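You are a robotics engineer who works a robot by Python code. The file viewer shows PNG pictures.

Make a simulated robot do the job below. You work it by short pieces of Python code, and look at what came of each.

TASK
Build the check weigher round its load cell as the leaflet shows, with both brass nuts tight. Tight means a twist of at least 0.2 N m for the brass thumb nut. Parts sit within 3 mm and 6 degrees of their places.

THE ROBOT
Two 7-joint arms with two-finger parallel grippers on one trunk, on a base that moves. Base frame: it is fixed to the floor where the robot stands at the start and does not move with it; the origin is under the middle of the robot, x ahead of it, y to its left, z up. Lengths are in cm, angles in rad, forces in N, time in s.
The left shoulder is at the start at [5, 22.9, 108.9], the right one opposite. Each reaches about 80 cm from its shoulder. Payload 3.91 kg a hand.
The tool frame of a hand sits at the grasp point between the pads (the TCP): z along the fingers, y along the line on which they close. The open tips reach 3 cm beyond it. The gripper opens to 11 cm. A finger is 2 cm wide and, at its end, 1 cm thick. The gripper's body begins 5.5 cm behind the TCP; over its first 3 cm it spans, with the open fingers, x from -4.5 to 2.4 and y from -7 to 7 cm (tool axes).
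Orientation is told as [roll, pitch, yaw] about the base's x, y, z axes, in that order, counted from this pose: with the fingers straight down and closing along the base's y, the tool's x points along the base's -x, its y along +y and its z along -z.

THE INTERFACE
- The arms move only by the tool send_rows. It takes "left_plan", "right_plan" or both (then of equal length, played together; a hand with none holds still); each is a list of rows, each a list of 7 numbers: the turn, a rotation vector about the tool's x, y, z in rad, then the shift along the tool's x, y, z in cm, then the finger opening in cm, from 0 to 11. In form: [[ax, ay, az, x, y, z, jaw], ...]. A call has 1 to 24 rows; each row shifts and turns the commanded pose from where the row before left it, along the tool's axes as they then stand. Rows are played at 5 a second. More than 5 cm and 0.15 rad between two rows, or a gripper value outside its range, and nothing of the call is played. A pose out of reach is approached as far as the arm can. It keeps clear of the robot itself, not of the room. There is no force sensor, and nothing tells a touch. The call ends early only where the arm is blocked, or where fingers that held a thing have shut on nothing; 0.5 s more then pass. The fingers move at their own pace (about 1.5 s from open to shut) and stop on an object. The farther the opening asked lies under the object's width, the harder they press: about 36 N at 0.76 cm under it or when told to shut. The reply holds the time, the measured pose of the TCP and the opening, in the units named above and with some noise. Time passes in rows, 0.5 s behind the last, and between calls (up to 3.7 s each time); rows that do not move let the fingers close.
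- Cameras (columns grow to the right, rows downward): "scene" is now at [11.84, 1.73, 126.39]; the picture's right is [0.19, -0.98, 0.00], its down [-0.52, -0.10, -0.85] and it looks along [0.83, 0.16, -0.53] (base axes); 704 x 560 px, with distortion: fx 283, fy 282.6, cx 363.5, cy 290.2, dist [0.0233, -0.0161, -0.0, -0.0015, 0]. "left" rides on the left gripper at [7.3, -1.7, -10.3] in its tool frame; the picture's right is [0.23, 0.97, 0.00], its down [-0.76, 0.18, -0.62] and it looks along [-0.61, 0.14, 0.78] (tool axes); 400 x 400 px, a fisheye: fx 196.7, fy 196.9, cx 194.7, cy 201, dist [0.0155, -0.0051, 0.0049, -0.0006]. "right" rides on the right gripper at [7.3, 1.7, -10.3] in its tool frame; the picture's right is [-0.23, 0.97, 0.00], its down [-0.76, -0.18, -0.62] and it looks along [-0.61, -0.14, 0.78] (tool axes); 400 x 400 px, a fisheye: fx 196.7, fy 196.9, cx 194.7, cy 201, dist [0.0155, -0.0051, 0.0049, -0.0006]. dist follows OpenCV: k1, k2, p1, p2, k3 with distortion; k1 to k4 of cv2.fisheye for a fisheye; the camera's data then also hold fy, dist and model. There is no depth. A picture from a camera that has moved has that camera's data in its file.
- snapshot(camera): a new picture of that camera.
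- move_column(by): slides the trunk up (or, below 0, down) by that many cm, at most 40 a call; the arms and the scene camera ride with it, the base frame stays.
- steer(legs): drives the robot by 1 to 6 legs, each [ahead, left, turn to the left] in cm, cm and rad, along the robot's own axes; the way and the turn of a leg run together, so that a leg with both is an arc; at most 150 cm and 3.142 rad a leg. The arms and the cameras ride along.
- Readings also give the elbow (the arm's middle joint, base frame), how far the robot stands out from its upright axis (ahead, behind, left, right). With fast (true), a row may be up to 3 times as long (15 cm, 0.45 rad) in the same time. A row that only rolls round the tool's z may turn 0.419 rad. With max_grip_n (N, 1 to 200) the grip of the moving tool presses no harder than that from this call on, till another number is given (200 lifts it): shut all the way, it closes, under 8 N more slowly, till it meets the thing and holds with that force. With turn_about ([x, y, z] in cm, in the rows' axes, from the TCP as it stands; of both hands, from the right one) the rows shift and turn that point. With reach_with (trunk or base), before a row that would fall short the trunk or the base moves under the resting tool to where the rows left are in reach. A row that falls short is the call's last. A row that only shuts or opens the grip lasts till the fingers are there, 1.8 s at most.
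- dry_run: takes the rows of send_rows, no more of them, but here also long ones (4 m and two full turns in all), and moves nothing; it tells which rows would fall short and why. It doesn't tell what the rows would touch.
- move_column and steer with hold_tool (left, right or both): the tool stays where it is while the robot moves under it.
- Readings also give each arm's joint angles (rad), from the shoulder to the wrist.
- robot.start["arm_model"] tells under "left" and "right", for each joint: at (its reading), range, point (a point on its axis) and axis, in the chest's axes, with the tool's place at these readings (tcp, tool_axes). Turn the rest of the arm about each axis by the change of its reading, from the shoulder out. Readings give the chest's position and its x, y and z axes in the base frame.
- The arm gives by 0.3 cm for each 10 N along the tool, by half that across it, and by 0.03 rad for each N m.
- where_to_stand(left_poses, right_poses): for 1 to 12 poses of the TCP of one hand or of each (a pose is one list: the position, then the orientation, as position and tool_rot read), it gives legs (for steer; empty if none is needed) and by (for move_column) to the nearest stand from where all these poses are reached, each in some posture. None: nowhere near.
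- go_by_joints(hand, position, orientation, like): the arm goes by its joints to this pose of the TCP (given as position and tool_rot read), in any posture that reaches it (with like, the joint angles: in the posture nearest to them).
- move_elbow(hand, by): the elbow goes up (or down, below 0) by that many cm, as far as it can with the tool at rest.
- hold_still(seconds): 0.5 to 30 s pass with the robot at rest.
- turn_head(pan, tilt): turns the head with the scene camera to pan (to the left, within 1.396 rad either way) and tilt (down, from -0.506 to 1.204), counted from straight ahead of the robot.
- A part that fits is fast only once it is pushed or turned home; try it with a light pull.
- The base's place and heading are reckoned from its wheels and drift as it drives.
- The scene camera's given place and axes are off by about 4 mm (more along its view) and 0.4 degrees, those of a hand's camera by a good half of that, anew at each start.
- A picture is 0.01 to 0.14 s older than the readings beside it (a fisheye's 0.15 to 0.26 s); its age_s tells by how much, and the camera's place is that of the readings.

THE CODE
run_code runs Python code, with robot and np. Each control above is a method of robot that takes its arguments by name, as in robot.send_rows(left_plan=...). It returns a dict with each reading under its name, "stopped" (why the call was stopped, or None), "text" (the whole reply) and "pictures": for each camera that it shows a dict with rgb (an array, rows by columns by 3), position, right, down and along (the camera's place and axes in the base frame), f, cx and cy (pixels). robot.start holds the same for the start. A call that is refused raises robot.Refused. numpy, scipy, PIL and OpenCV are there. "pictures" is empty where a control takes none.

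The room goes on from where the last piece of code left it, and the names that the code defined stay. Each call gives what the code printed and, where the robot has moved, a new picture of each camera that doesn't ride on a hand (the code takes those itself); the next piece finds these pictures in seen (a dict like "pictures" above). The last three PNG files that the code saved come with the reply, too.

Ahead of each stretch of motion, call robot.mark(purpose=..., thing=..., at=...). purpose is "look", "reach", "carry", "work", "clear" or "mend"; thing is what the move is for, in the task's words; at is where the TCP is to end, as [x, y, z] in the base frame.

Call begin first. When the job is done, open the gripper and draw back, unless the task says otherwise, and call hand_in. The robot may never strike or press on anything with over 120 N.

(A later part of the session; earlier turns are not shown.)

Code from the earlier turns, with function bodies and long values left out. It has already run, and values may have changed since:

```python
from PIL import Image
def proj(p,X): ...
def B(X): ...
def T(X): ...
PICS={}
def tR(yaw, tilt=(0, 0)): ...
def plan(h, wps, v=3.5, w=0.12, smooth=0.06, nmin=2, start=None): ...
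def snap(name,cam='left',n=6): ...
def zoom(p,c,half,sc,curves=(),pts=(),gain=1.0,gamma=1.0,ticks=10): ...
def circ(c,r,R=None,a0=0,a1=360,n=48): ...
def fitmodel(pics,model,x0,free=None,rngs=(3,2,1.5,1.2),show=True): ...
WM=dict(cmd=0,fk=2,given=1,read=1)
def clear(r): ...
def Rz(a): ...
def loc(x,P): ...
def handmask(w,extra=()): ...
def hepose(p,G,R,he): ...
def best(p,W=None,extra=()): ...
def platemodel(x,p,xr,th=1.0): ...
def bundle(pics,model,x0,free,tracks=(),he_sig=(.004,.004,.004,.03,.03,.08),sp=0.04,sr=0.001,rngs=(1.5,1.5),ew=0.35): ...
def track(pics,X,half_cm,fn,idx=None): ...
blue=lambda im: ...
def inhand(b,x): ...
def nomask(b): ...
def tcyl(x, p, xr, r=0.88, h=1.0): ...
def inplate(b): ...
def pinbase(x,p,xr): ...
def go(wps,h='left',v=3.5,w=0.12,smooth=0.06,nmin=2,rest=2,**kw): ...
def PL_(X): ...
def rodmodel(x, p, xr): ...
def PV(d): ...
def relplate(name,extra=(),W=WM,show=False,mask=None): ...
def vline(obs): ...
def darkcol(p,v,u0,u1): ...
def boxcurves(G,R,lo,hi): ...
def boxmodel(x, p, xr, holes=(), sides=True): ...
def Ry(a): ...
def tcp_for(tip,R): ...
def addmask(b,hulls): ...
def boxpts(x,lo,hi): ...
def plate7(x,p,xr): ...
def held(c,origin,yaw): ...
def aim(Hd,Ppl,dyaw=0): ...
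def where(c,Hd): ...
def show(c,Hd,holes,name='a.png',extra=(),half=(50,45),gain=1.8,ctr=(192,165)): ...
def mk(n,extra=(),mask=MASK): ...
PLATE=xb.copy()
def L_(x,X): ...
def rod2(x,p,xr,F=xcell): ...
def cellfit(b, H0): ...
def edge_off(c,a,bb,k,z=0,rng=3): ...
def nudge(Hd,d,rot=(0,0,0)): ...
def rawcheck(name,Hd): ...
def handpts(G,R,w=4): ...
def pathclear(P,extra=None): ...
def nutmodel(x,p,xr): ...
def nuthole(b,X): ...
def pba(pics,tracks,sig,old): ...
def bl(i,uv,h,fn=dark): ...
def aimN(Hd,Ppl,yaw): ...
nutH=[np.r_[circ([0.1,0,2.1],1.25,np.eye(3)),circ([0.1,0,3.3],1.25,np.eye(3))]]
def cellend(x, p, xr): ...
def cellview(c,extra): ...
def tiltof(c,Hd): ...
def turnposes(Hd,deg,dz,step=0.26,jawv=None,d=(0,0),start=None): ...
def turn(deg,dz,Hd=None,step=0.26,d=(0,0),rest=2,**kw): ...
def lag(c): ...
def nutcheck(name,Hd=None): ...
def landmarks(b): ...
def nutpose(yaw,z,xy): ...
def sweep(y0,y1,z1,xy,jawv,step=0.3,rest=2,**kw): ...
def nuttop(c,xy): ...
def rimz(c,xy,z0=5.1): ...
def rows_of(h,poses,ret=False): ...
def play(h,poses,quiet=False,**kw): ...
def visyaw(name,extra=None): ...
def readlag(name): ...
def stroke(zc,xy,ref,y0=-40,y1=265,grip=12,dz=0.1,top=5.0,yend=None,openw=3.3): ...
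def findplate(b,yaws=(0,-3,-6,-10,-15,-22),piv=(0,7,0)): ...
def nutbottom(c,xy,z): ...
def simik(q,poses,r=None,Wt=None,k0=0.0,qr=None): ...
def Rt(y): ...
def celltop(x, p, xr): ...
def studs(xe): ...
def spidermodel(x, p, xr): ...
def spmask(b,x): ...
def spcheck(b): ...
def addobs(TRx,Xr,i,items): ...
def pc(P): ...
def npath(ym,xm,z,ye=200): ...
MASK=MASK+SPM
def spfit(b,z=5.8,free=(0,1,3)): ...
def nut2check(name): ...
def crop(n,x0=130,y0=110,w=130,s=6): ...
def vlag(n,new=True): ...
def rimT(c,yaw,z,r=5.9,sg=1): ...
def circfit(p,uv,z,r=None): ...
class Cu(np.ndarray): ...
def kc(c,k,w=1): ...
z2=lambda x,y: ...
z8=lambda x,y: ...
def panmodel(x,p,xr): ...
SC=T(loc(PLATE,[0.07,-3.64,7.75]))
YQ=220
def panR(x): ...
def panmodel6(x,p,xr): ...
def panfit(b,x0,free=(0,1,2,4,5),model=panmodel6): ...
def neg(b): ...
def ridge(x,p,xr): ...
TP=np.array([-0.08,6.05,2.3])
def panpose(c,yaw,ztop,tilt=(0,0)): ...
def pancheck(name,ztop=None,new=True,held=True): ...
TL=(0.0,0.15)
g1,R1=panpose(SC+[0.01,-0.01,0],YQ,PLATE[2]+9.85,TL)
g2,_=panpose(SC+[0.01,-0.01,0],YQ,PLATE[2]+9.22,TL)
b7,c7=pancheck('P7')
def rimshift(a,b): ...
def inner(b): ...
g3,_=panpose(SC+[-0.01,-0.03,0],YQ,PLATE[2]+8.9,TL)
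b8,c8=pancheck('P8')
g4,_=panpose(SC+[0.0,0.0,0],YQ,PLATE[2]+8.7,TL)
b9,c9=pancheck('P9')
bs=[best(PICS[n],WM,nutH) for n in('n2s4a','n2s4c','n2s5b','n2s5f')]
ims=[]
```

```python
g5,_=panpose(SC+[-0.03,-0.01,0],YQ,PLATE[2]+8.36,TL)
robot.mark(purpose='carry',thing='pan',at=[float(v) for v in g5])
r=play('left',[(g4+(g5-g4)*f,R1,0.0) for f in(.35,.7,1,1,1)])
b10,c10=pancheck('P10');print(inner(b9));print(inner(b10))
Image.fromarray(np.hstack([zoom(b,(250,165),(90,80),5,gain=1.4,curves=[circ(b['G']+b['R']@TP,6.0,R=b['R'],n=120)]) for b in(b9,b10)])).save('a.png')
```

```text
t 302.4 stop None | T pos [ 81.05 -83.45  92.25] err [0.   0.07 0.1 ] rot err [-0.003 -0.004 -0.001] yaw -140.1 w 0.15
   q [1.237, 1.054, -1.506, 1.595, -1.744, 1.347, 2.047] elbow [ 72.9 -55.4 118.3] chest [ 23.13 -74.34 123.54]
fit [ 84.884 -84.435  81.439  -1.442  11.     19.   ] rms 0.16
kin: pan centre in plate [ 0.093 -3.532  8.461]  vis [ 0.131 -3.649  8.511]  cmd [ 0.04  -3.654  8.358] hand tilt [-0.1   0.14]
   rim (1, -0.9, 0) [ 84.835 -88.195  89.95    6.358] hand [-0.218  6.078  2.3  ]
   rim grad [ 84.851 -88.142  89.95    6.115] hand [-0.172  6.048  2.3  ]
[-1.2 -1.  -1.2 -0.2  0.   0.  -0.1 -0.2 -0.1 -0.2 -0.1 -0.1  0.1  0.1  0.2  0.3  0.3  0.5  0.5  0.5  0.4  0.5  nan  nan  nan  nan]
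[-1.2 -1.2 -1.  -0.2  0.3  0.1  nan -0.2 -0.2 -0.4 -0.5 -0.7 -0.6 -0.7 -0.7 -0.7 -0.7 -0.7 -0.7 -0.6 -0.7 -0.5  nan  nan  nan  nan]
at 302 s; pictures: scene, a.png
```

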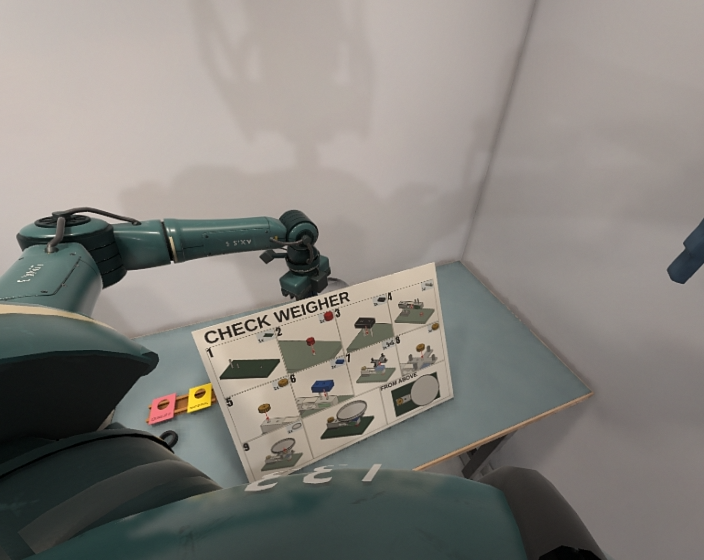

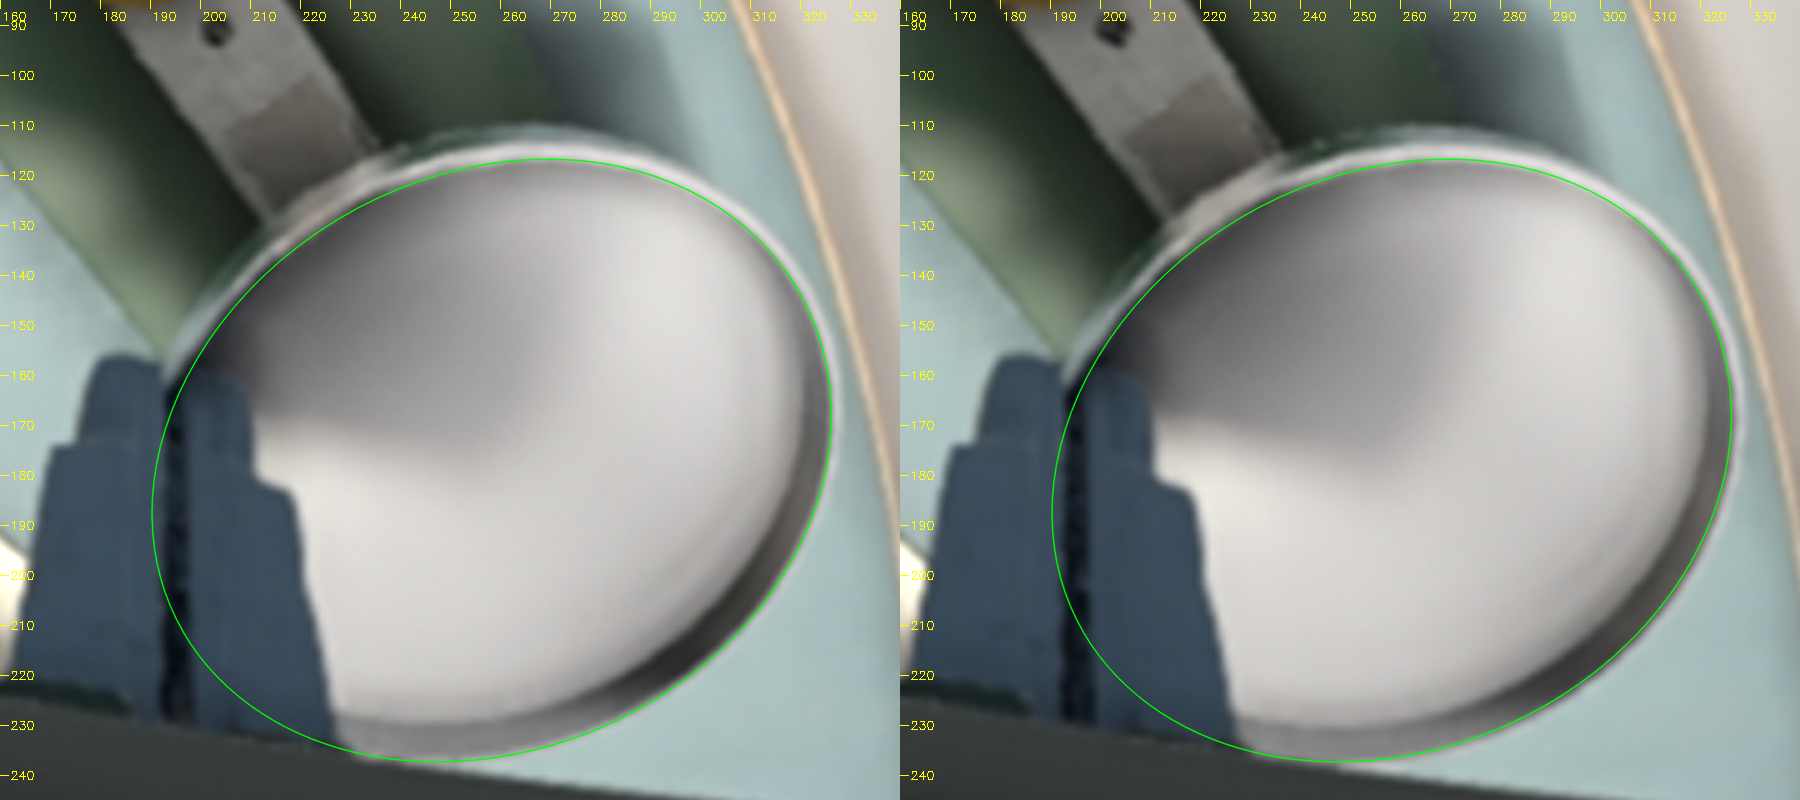

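```python
gt=B(T(g5)+[1.0,2.0,8.5])
robot.mark(purpose='clear',thing='pan',at=[float(v) for v in gt])
g6=g5+[0,0,0.18]
r=play('left',[(g6,R1,0.0),(g6,R1,2.0)])
pa=best(snap('P11'),WM)
r=go([(g6+[0,0,3.5],R1,2.0),(gt,R1,4.0)],v=1.8);clear(r)
pb=best(snap('P12'),WM)
Image.fromarray(np.hstack([pa['rgb'],pb['rgb']])).resize((1800,900),Image.LANCZOS).save('a.png')
cs=[]
for n in('P11','P12'):
    b=best(PICS[n],WM);m0=b['mask'].copy();addmask(b,list(MASK)+[np.r_[circ(loc(PLATE,[0.07,-3.63,8.5]),6.3),circ(loc(PLATE,[0.07,-3.63,7.2]),6.3)]])
    b['plate']=fitmodel([b],platemodel,PLATE,free=range(4),rngs=(3,2,1.5,1.5));c=inplate(b);c['mask']=m0;cs.append(c)
def innerm(x,p,xr): return [kc(circ(B(x[:3]),x[3],R=panR(x),n=160),'grad')]
x0=[*T(loc(PLATE,[0.07,-3.63,8.5])),6.01,0,0]
for c in cs:
    x=fitmodel([c],innerm,x0,free=(0,1,2),rngs=(1.5,1.2,1));print(PL_(B(x[:3])))
    x=fitmodel([c],panmodel6,[*x0[:3],6.26,0,0],free=(0,1,2),rngs=(2,1.5,1.2,1));print(PL_(B(x[:3])))
x=fitmodel(cs,panmodel6,[*x0[:3],6.26,0,0],free=(0,1,2,4,5),rngs=(2,1.5,1.2,1));print(PL_(B(x[:3])))
Image.fromarray(np.hstack([zoom(c,np.ravel(proj(c,B(x0[:3])))-[8,5],(h,h),450//h,gain=1.4,curves=[circ(B(x0[:3]),6.0,n=120),(circ(B(x0[:3]),6.2,n=120),1)]) for c,h in zip(cs,(75,50))])).save('b.png')
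```

```text
t 303.1 stop None | T pos [ 81.03 -83.47  92.25] err [-0.01  0.05 -0.08] rot err [-0.003 -0.004 -0.003] yaw -140.2 w 2.0
   q [1.237, 1.056, -1.506, 1.599, -1.745, 1.347, 2.049] elbow [ 72.6 -55.4 118.5] chest [ 23.16 -74.35 123.53]
t 305.2 stop None | T pos [ 82.14 -81.5  100.66] err [ 0.09  0.02 -0.  ] rot err [-0.002 -0.    -0.002] yaw -140.1 w 4.13
   q [1.36, 1.147, -1.422, 1.67, -1.66, 1.534, 2.009] elbow [ 72.6 -52.9 120.9] chest [ 23.17 -74.35 123.54]
   axis distance {'leaf': (np.float64(17.4), np.float64(16.8)), 'call': (np.float64(22.1), np.float64(22.1))}
fit [ 84.882 -84.421  81.439  -1.603  11.     19.   ] rms 0.17
fit [ 84.907 -84.362  81.637  -1.793  11.     19.   ] rms 0.20
fit [ 84.965 -88.184  90.039   6.01    0.      0.   ] rms 0.29
[ 0.138 -3.629  8.55 ]
fit [ 84.966 -88.252  90.001   6.26    0.      0.   ] rms 0.28
[ 0.141 -3.697  8.513]
fit [ 84.952 -88.012  90.058   6.01    0.      0.   ] rms 0.17
[ 0.12  -3.458  8.57 ]
fit [ 85.019 -88.296  89.798   6.26    0.      0.   ] rms 0.19
[ 0.194 -3.74   8.309]
fit [ 84.986 -88.285  89.884   6.26   -0.869  -0.19 ] rms 0.31
[ 0.161 -3.729  8.396]
at 305 s; pictures: scene, a.png, b.png
```

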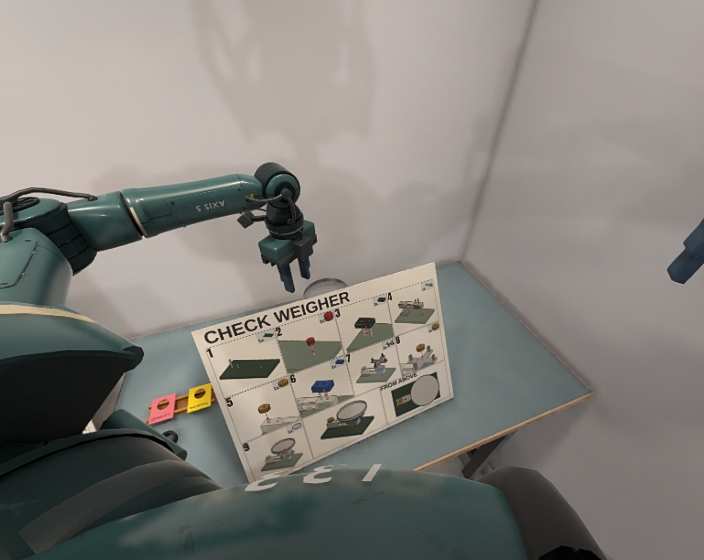

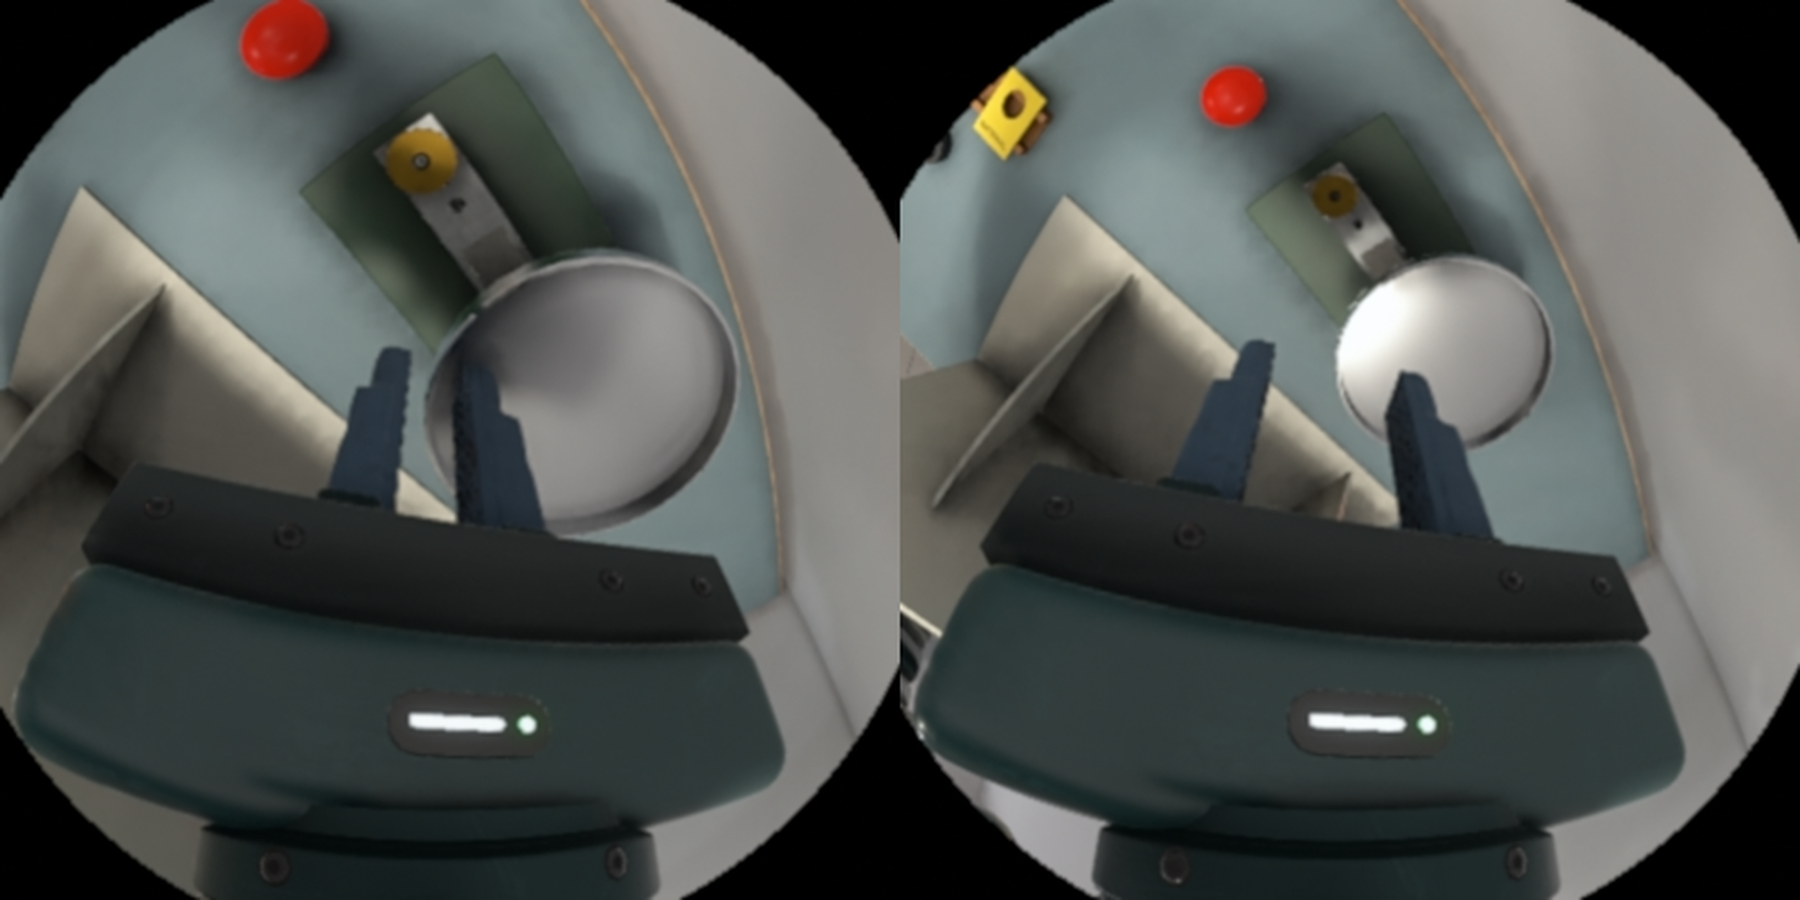

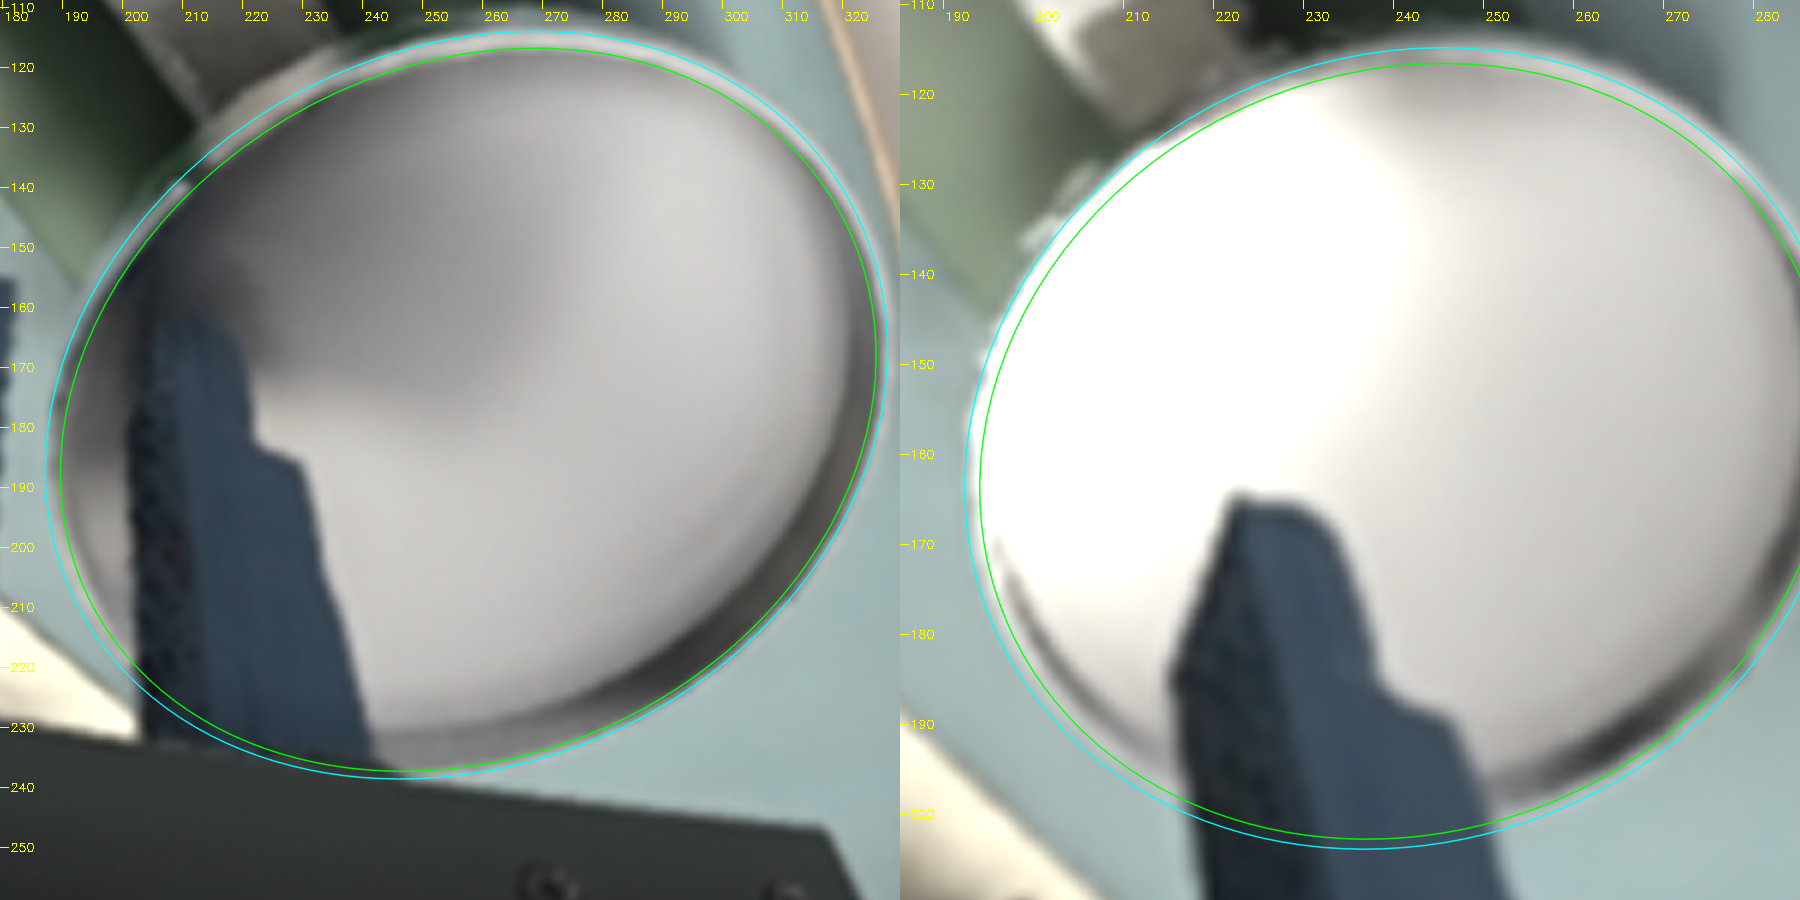

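```python
ge=B([82.5,-71,105])
robot.mark(purpose='clear',thing='check weigher',at=[float(v) for v in ge])
P=plan('left',[(ge,tR(200),8.0)],2.8,0.1);pathclear(P)
r=play('left',P+[P[-1]]*2);clear(r)
pc=best(snap('P13'),WM)
Image.fromarray(pc['rgb']).resize((1000,1000),Image.LANCZOS).save('a.png')
uv=np.ravel(proj(pc,loc(PLATE,[0,0,5])))
Image.fromarray(zoom(pc,uv,55,9,gain=1.4,curves=[circ(B(x0[:3]),6.2,n=120)])).save('b.png')
S9=snap('S9','scene',n=12)
Image.fromarray(zoom(S9,(323,372),(135,112),6,gain=1.3)).save('c.png')
```

```text
rows 6 clear {'leaf': np.float64(9.4), 'call': np.float64(25.0)} max x 91.8 max step [0.   0.   0.07 1.39 1.88 0.89]
t 306.9 stop None | T pos [ 82.44 -71.02 104.9 ] err [-0.06 -0.02 -0.1 ] rot err [-0.    -0.005 -0.   ] yaw -160.0 w 8.02
   q [1.386, 1.466, -1.361, 1.829, -1.588, 1.597, 1.504] elbow [ 68.7 -44.4 122.9] chest [ 23.17 -74.35 123.54]
   axis distance {'leaf': (np.float64(22.5), np.float64(20.3)), 'call': (np.float64(22.8), np.float64(22.6))}
at 307 s; pictures: scene, a.png, b.png, c.png
```

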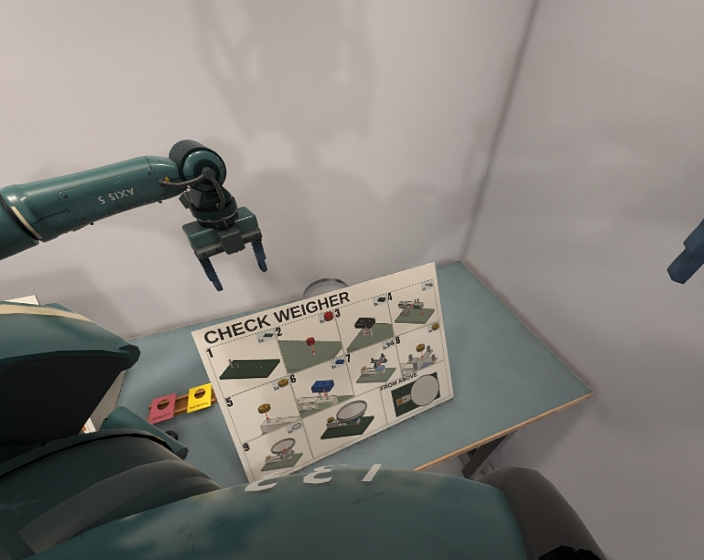

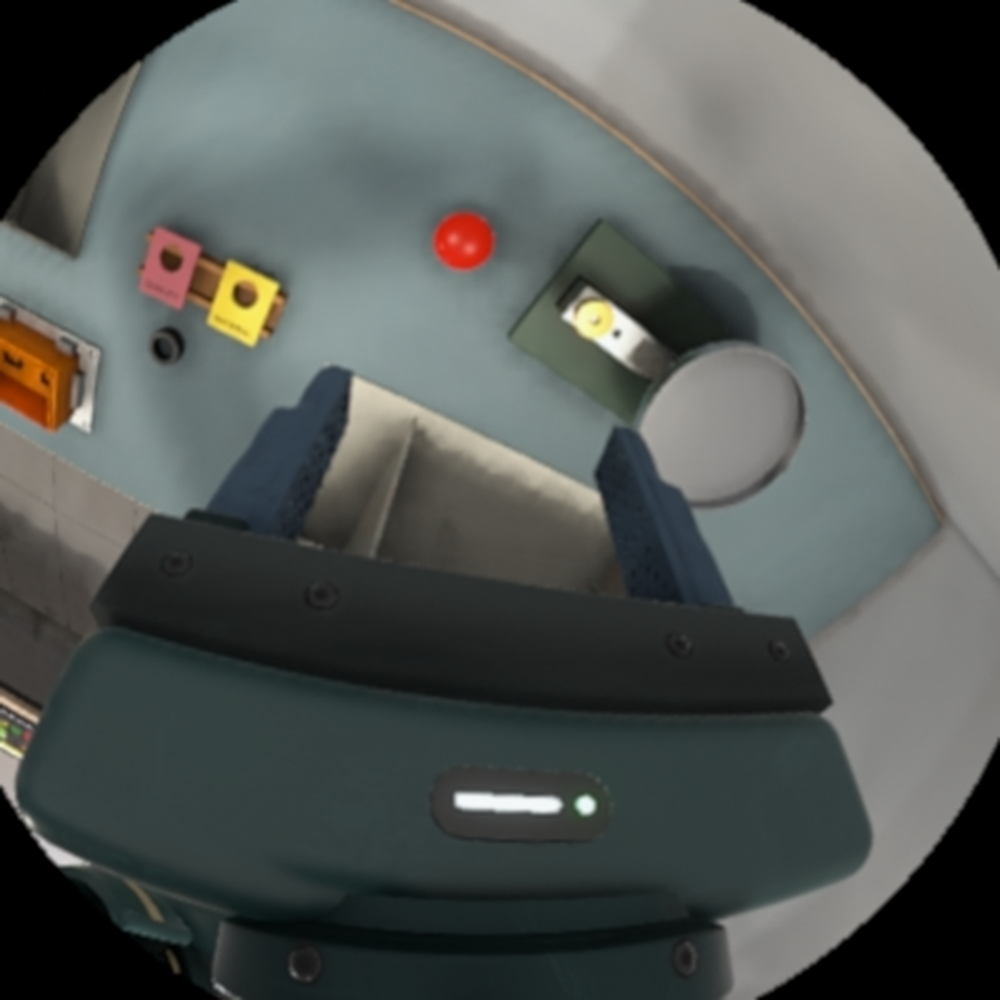

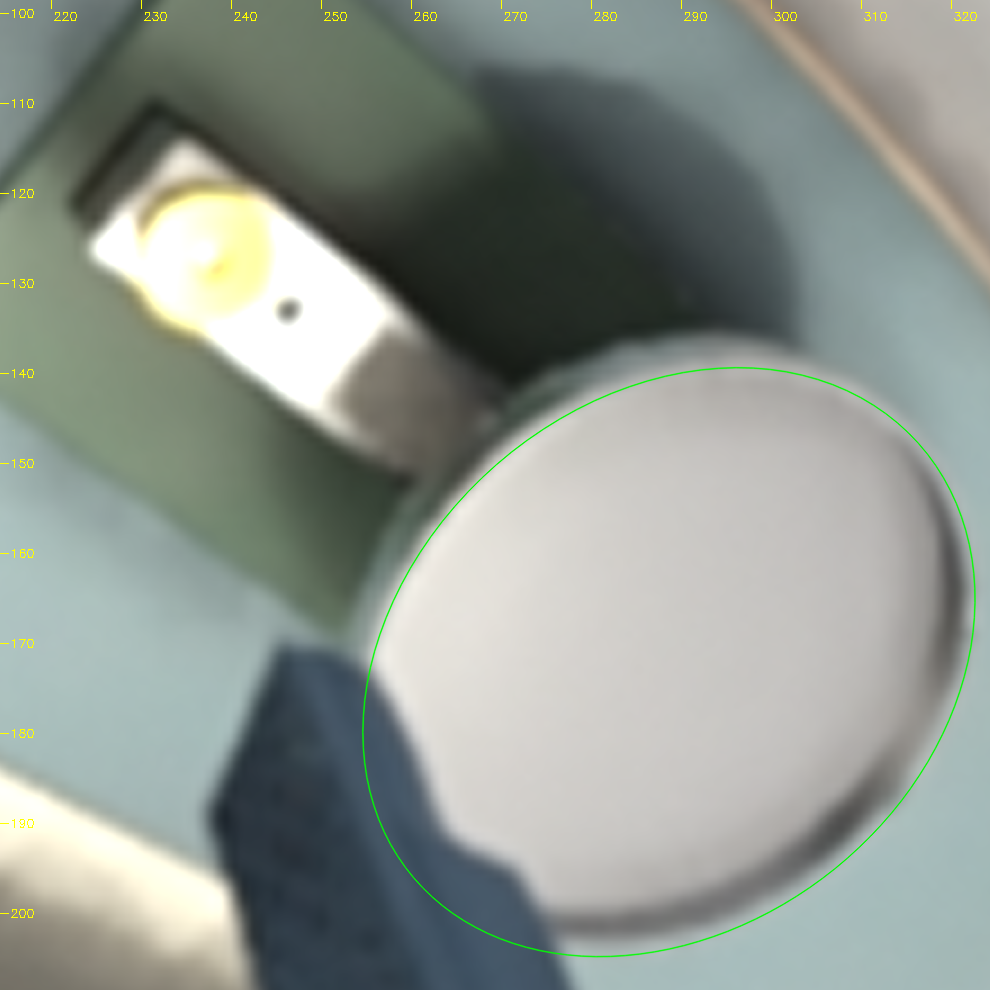

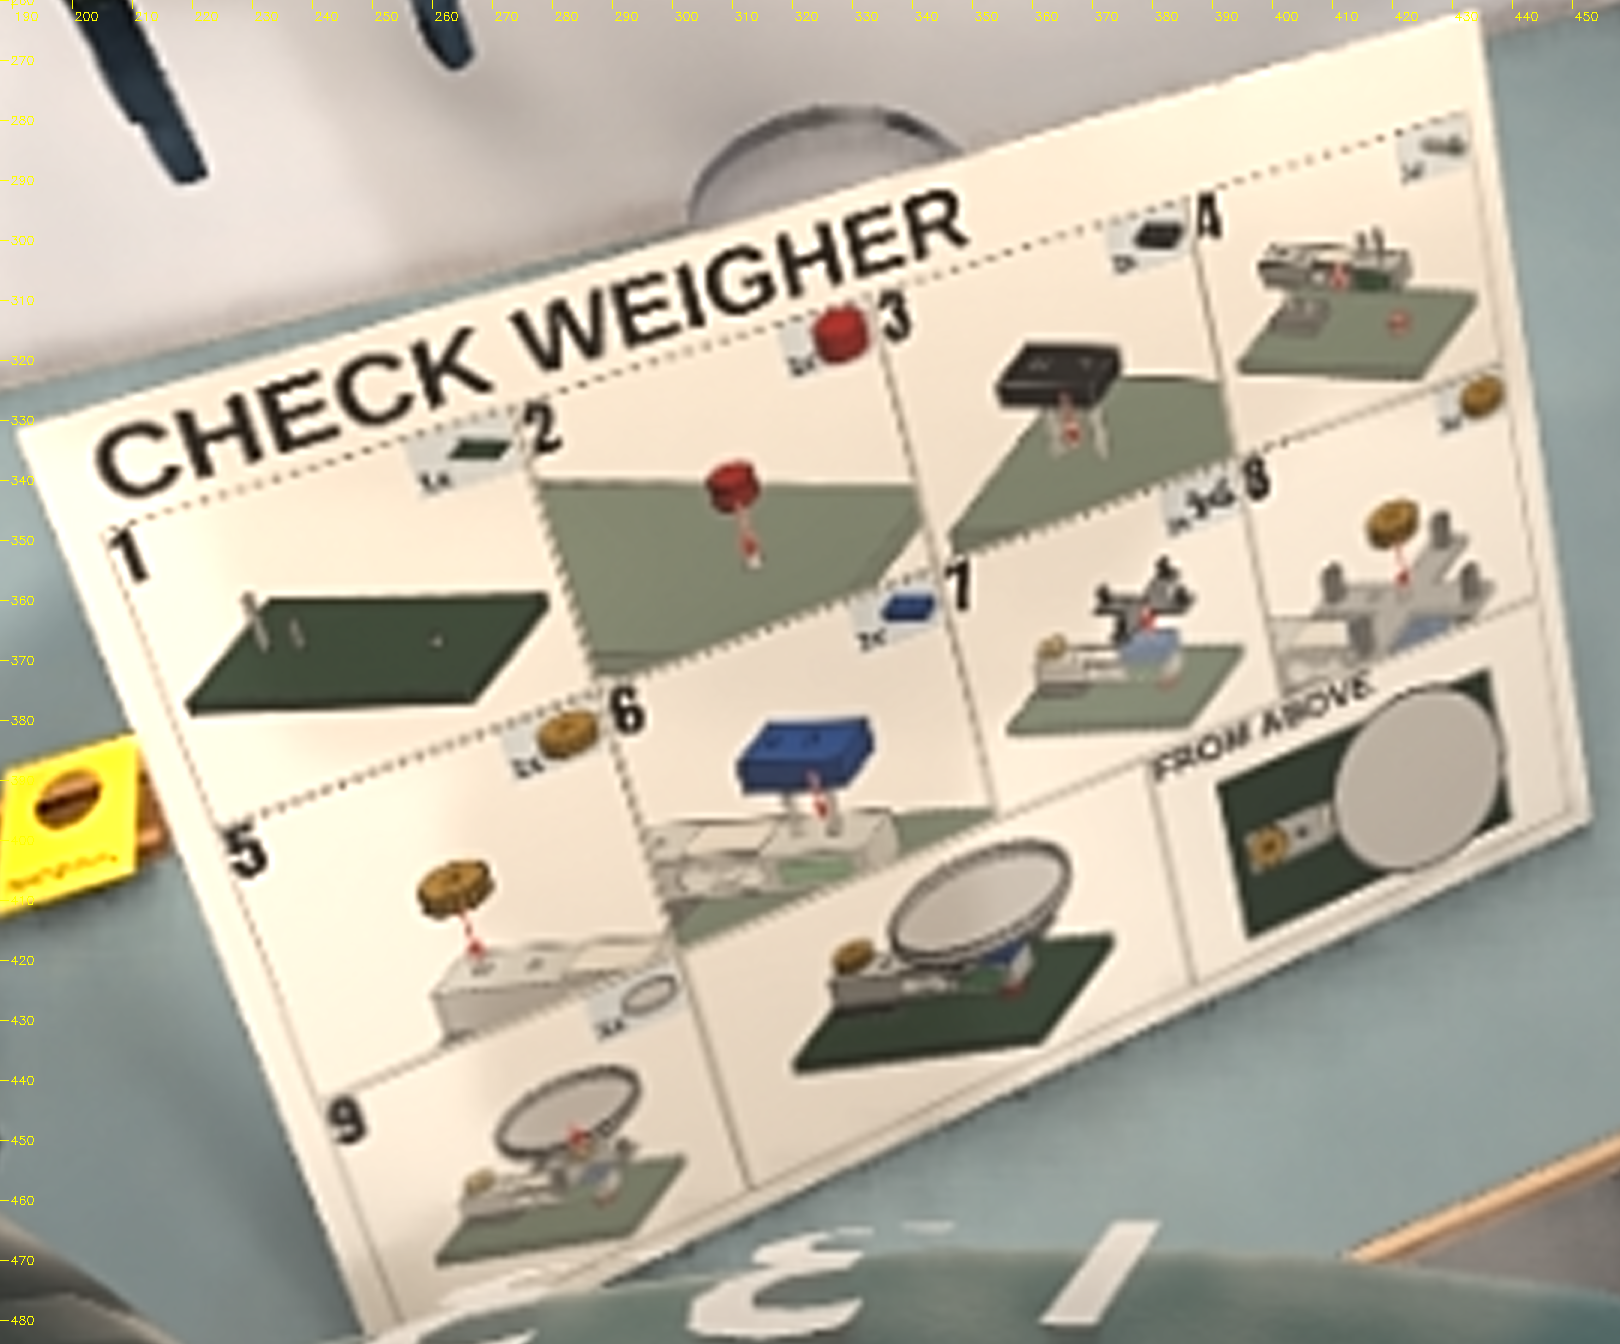

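```python
b=best(PICS['P13'],WM);m0=b['mask'].copy();addmask(b,list(MASK)+[np.r_[circ(loc(PLATE,[0.07,-3.63,8.5]),6.3),circ(loc(PLATE,[0.07,-3.63,7.2]),6.3)]])
b['plate']=fitmodel([b],platemodel,PLATE,free=range(4),rngs=(3,2,1.5,1.5));c=inplate(b);c['mask']=m0
x=fitmodel([c],panmodel6,[*x0[:3],6.26,0,0],free=(0,1,3),rngs=(2,1.5,1.2,1));print(PL_(B(x[:3])))
x=fitmodel(cs+[c],panmodel6,[*x0[:3],6.26,0,0],free=(0,1,2,4,5),rngs=(2,1.5,1.2,1));print(PL_(B(x[:3])))
```

```text
fit [ 84.971 -84.371  81.815  -1.768  11.     19.   ] rms 0.21
fit [ 84.988 -88.039  89.988   6.196   0.      0.   ] rms 0.17
[ 0.157 -3.484  8.5  ]
fit [ 84.986 -88.29   89.815   6.26   -0.866  -0.691] rms 0.37
[ 0.161 -3.735  8.327]
at 307 s; pictures: none, as the robot has not moved
```

Request:
hand_in()

```text
Handed in.
```

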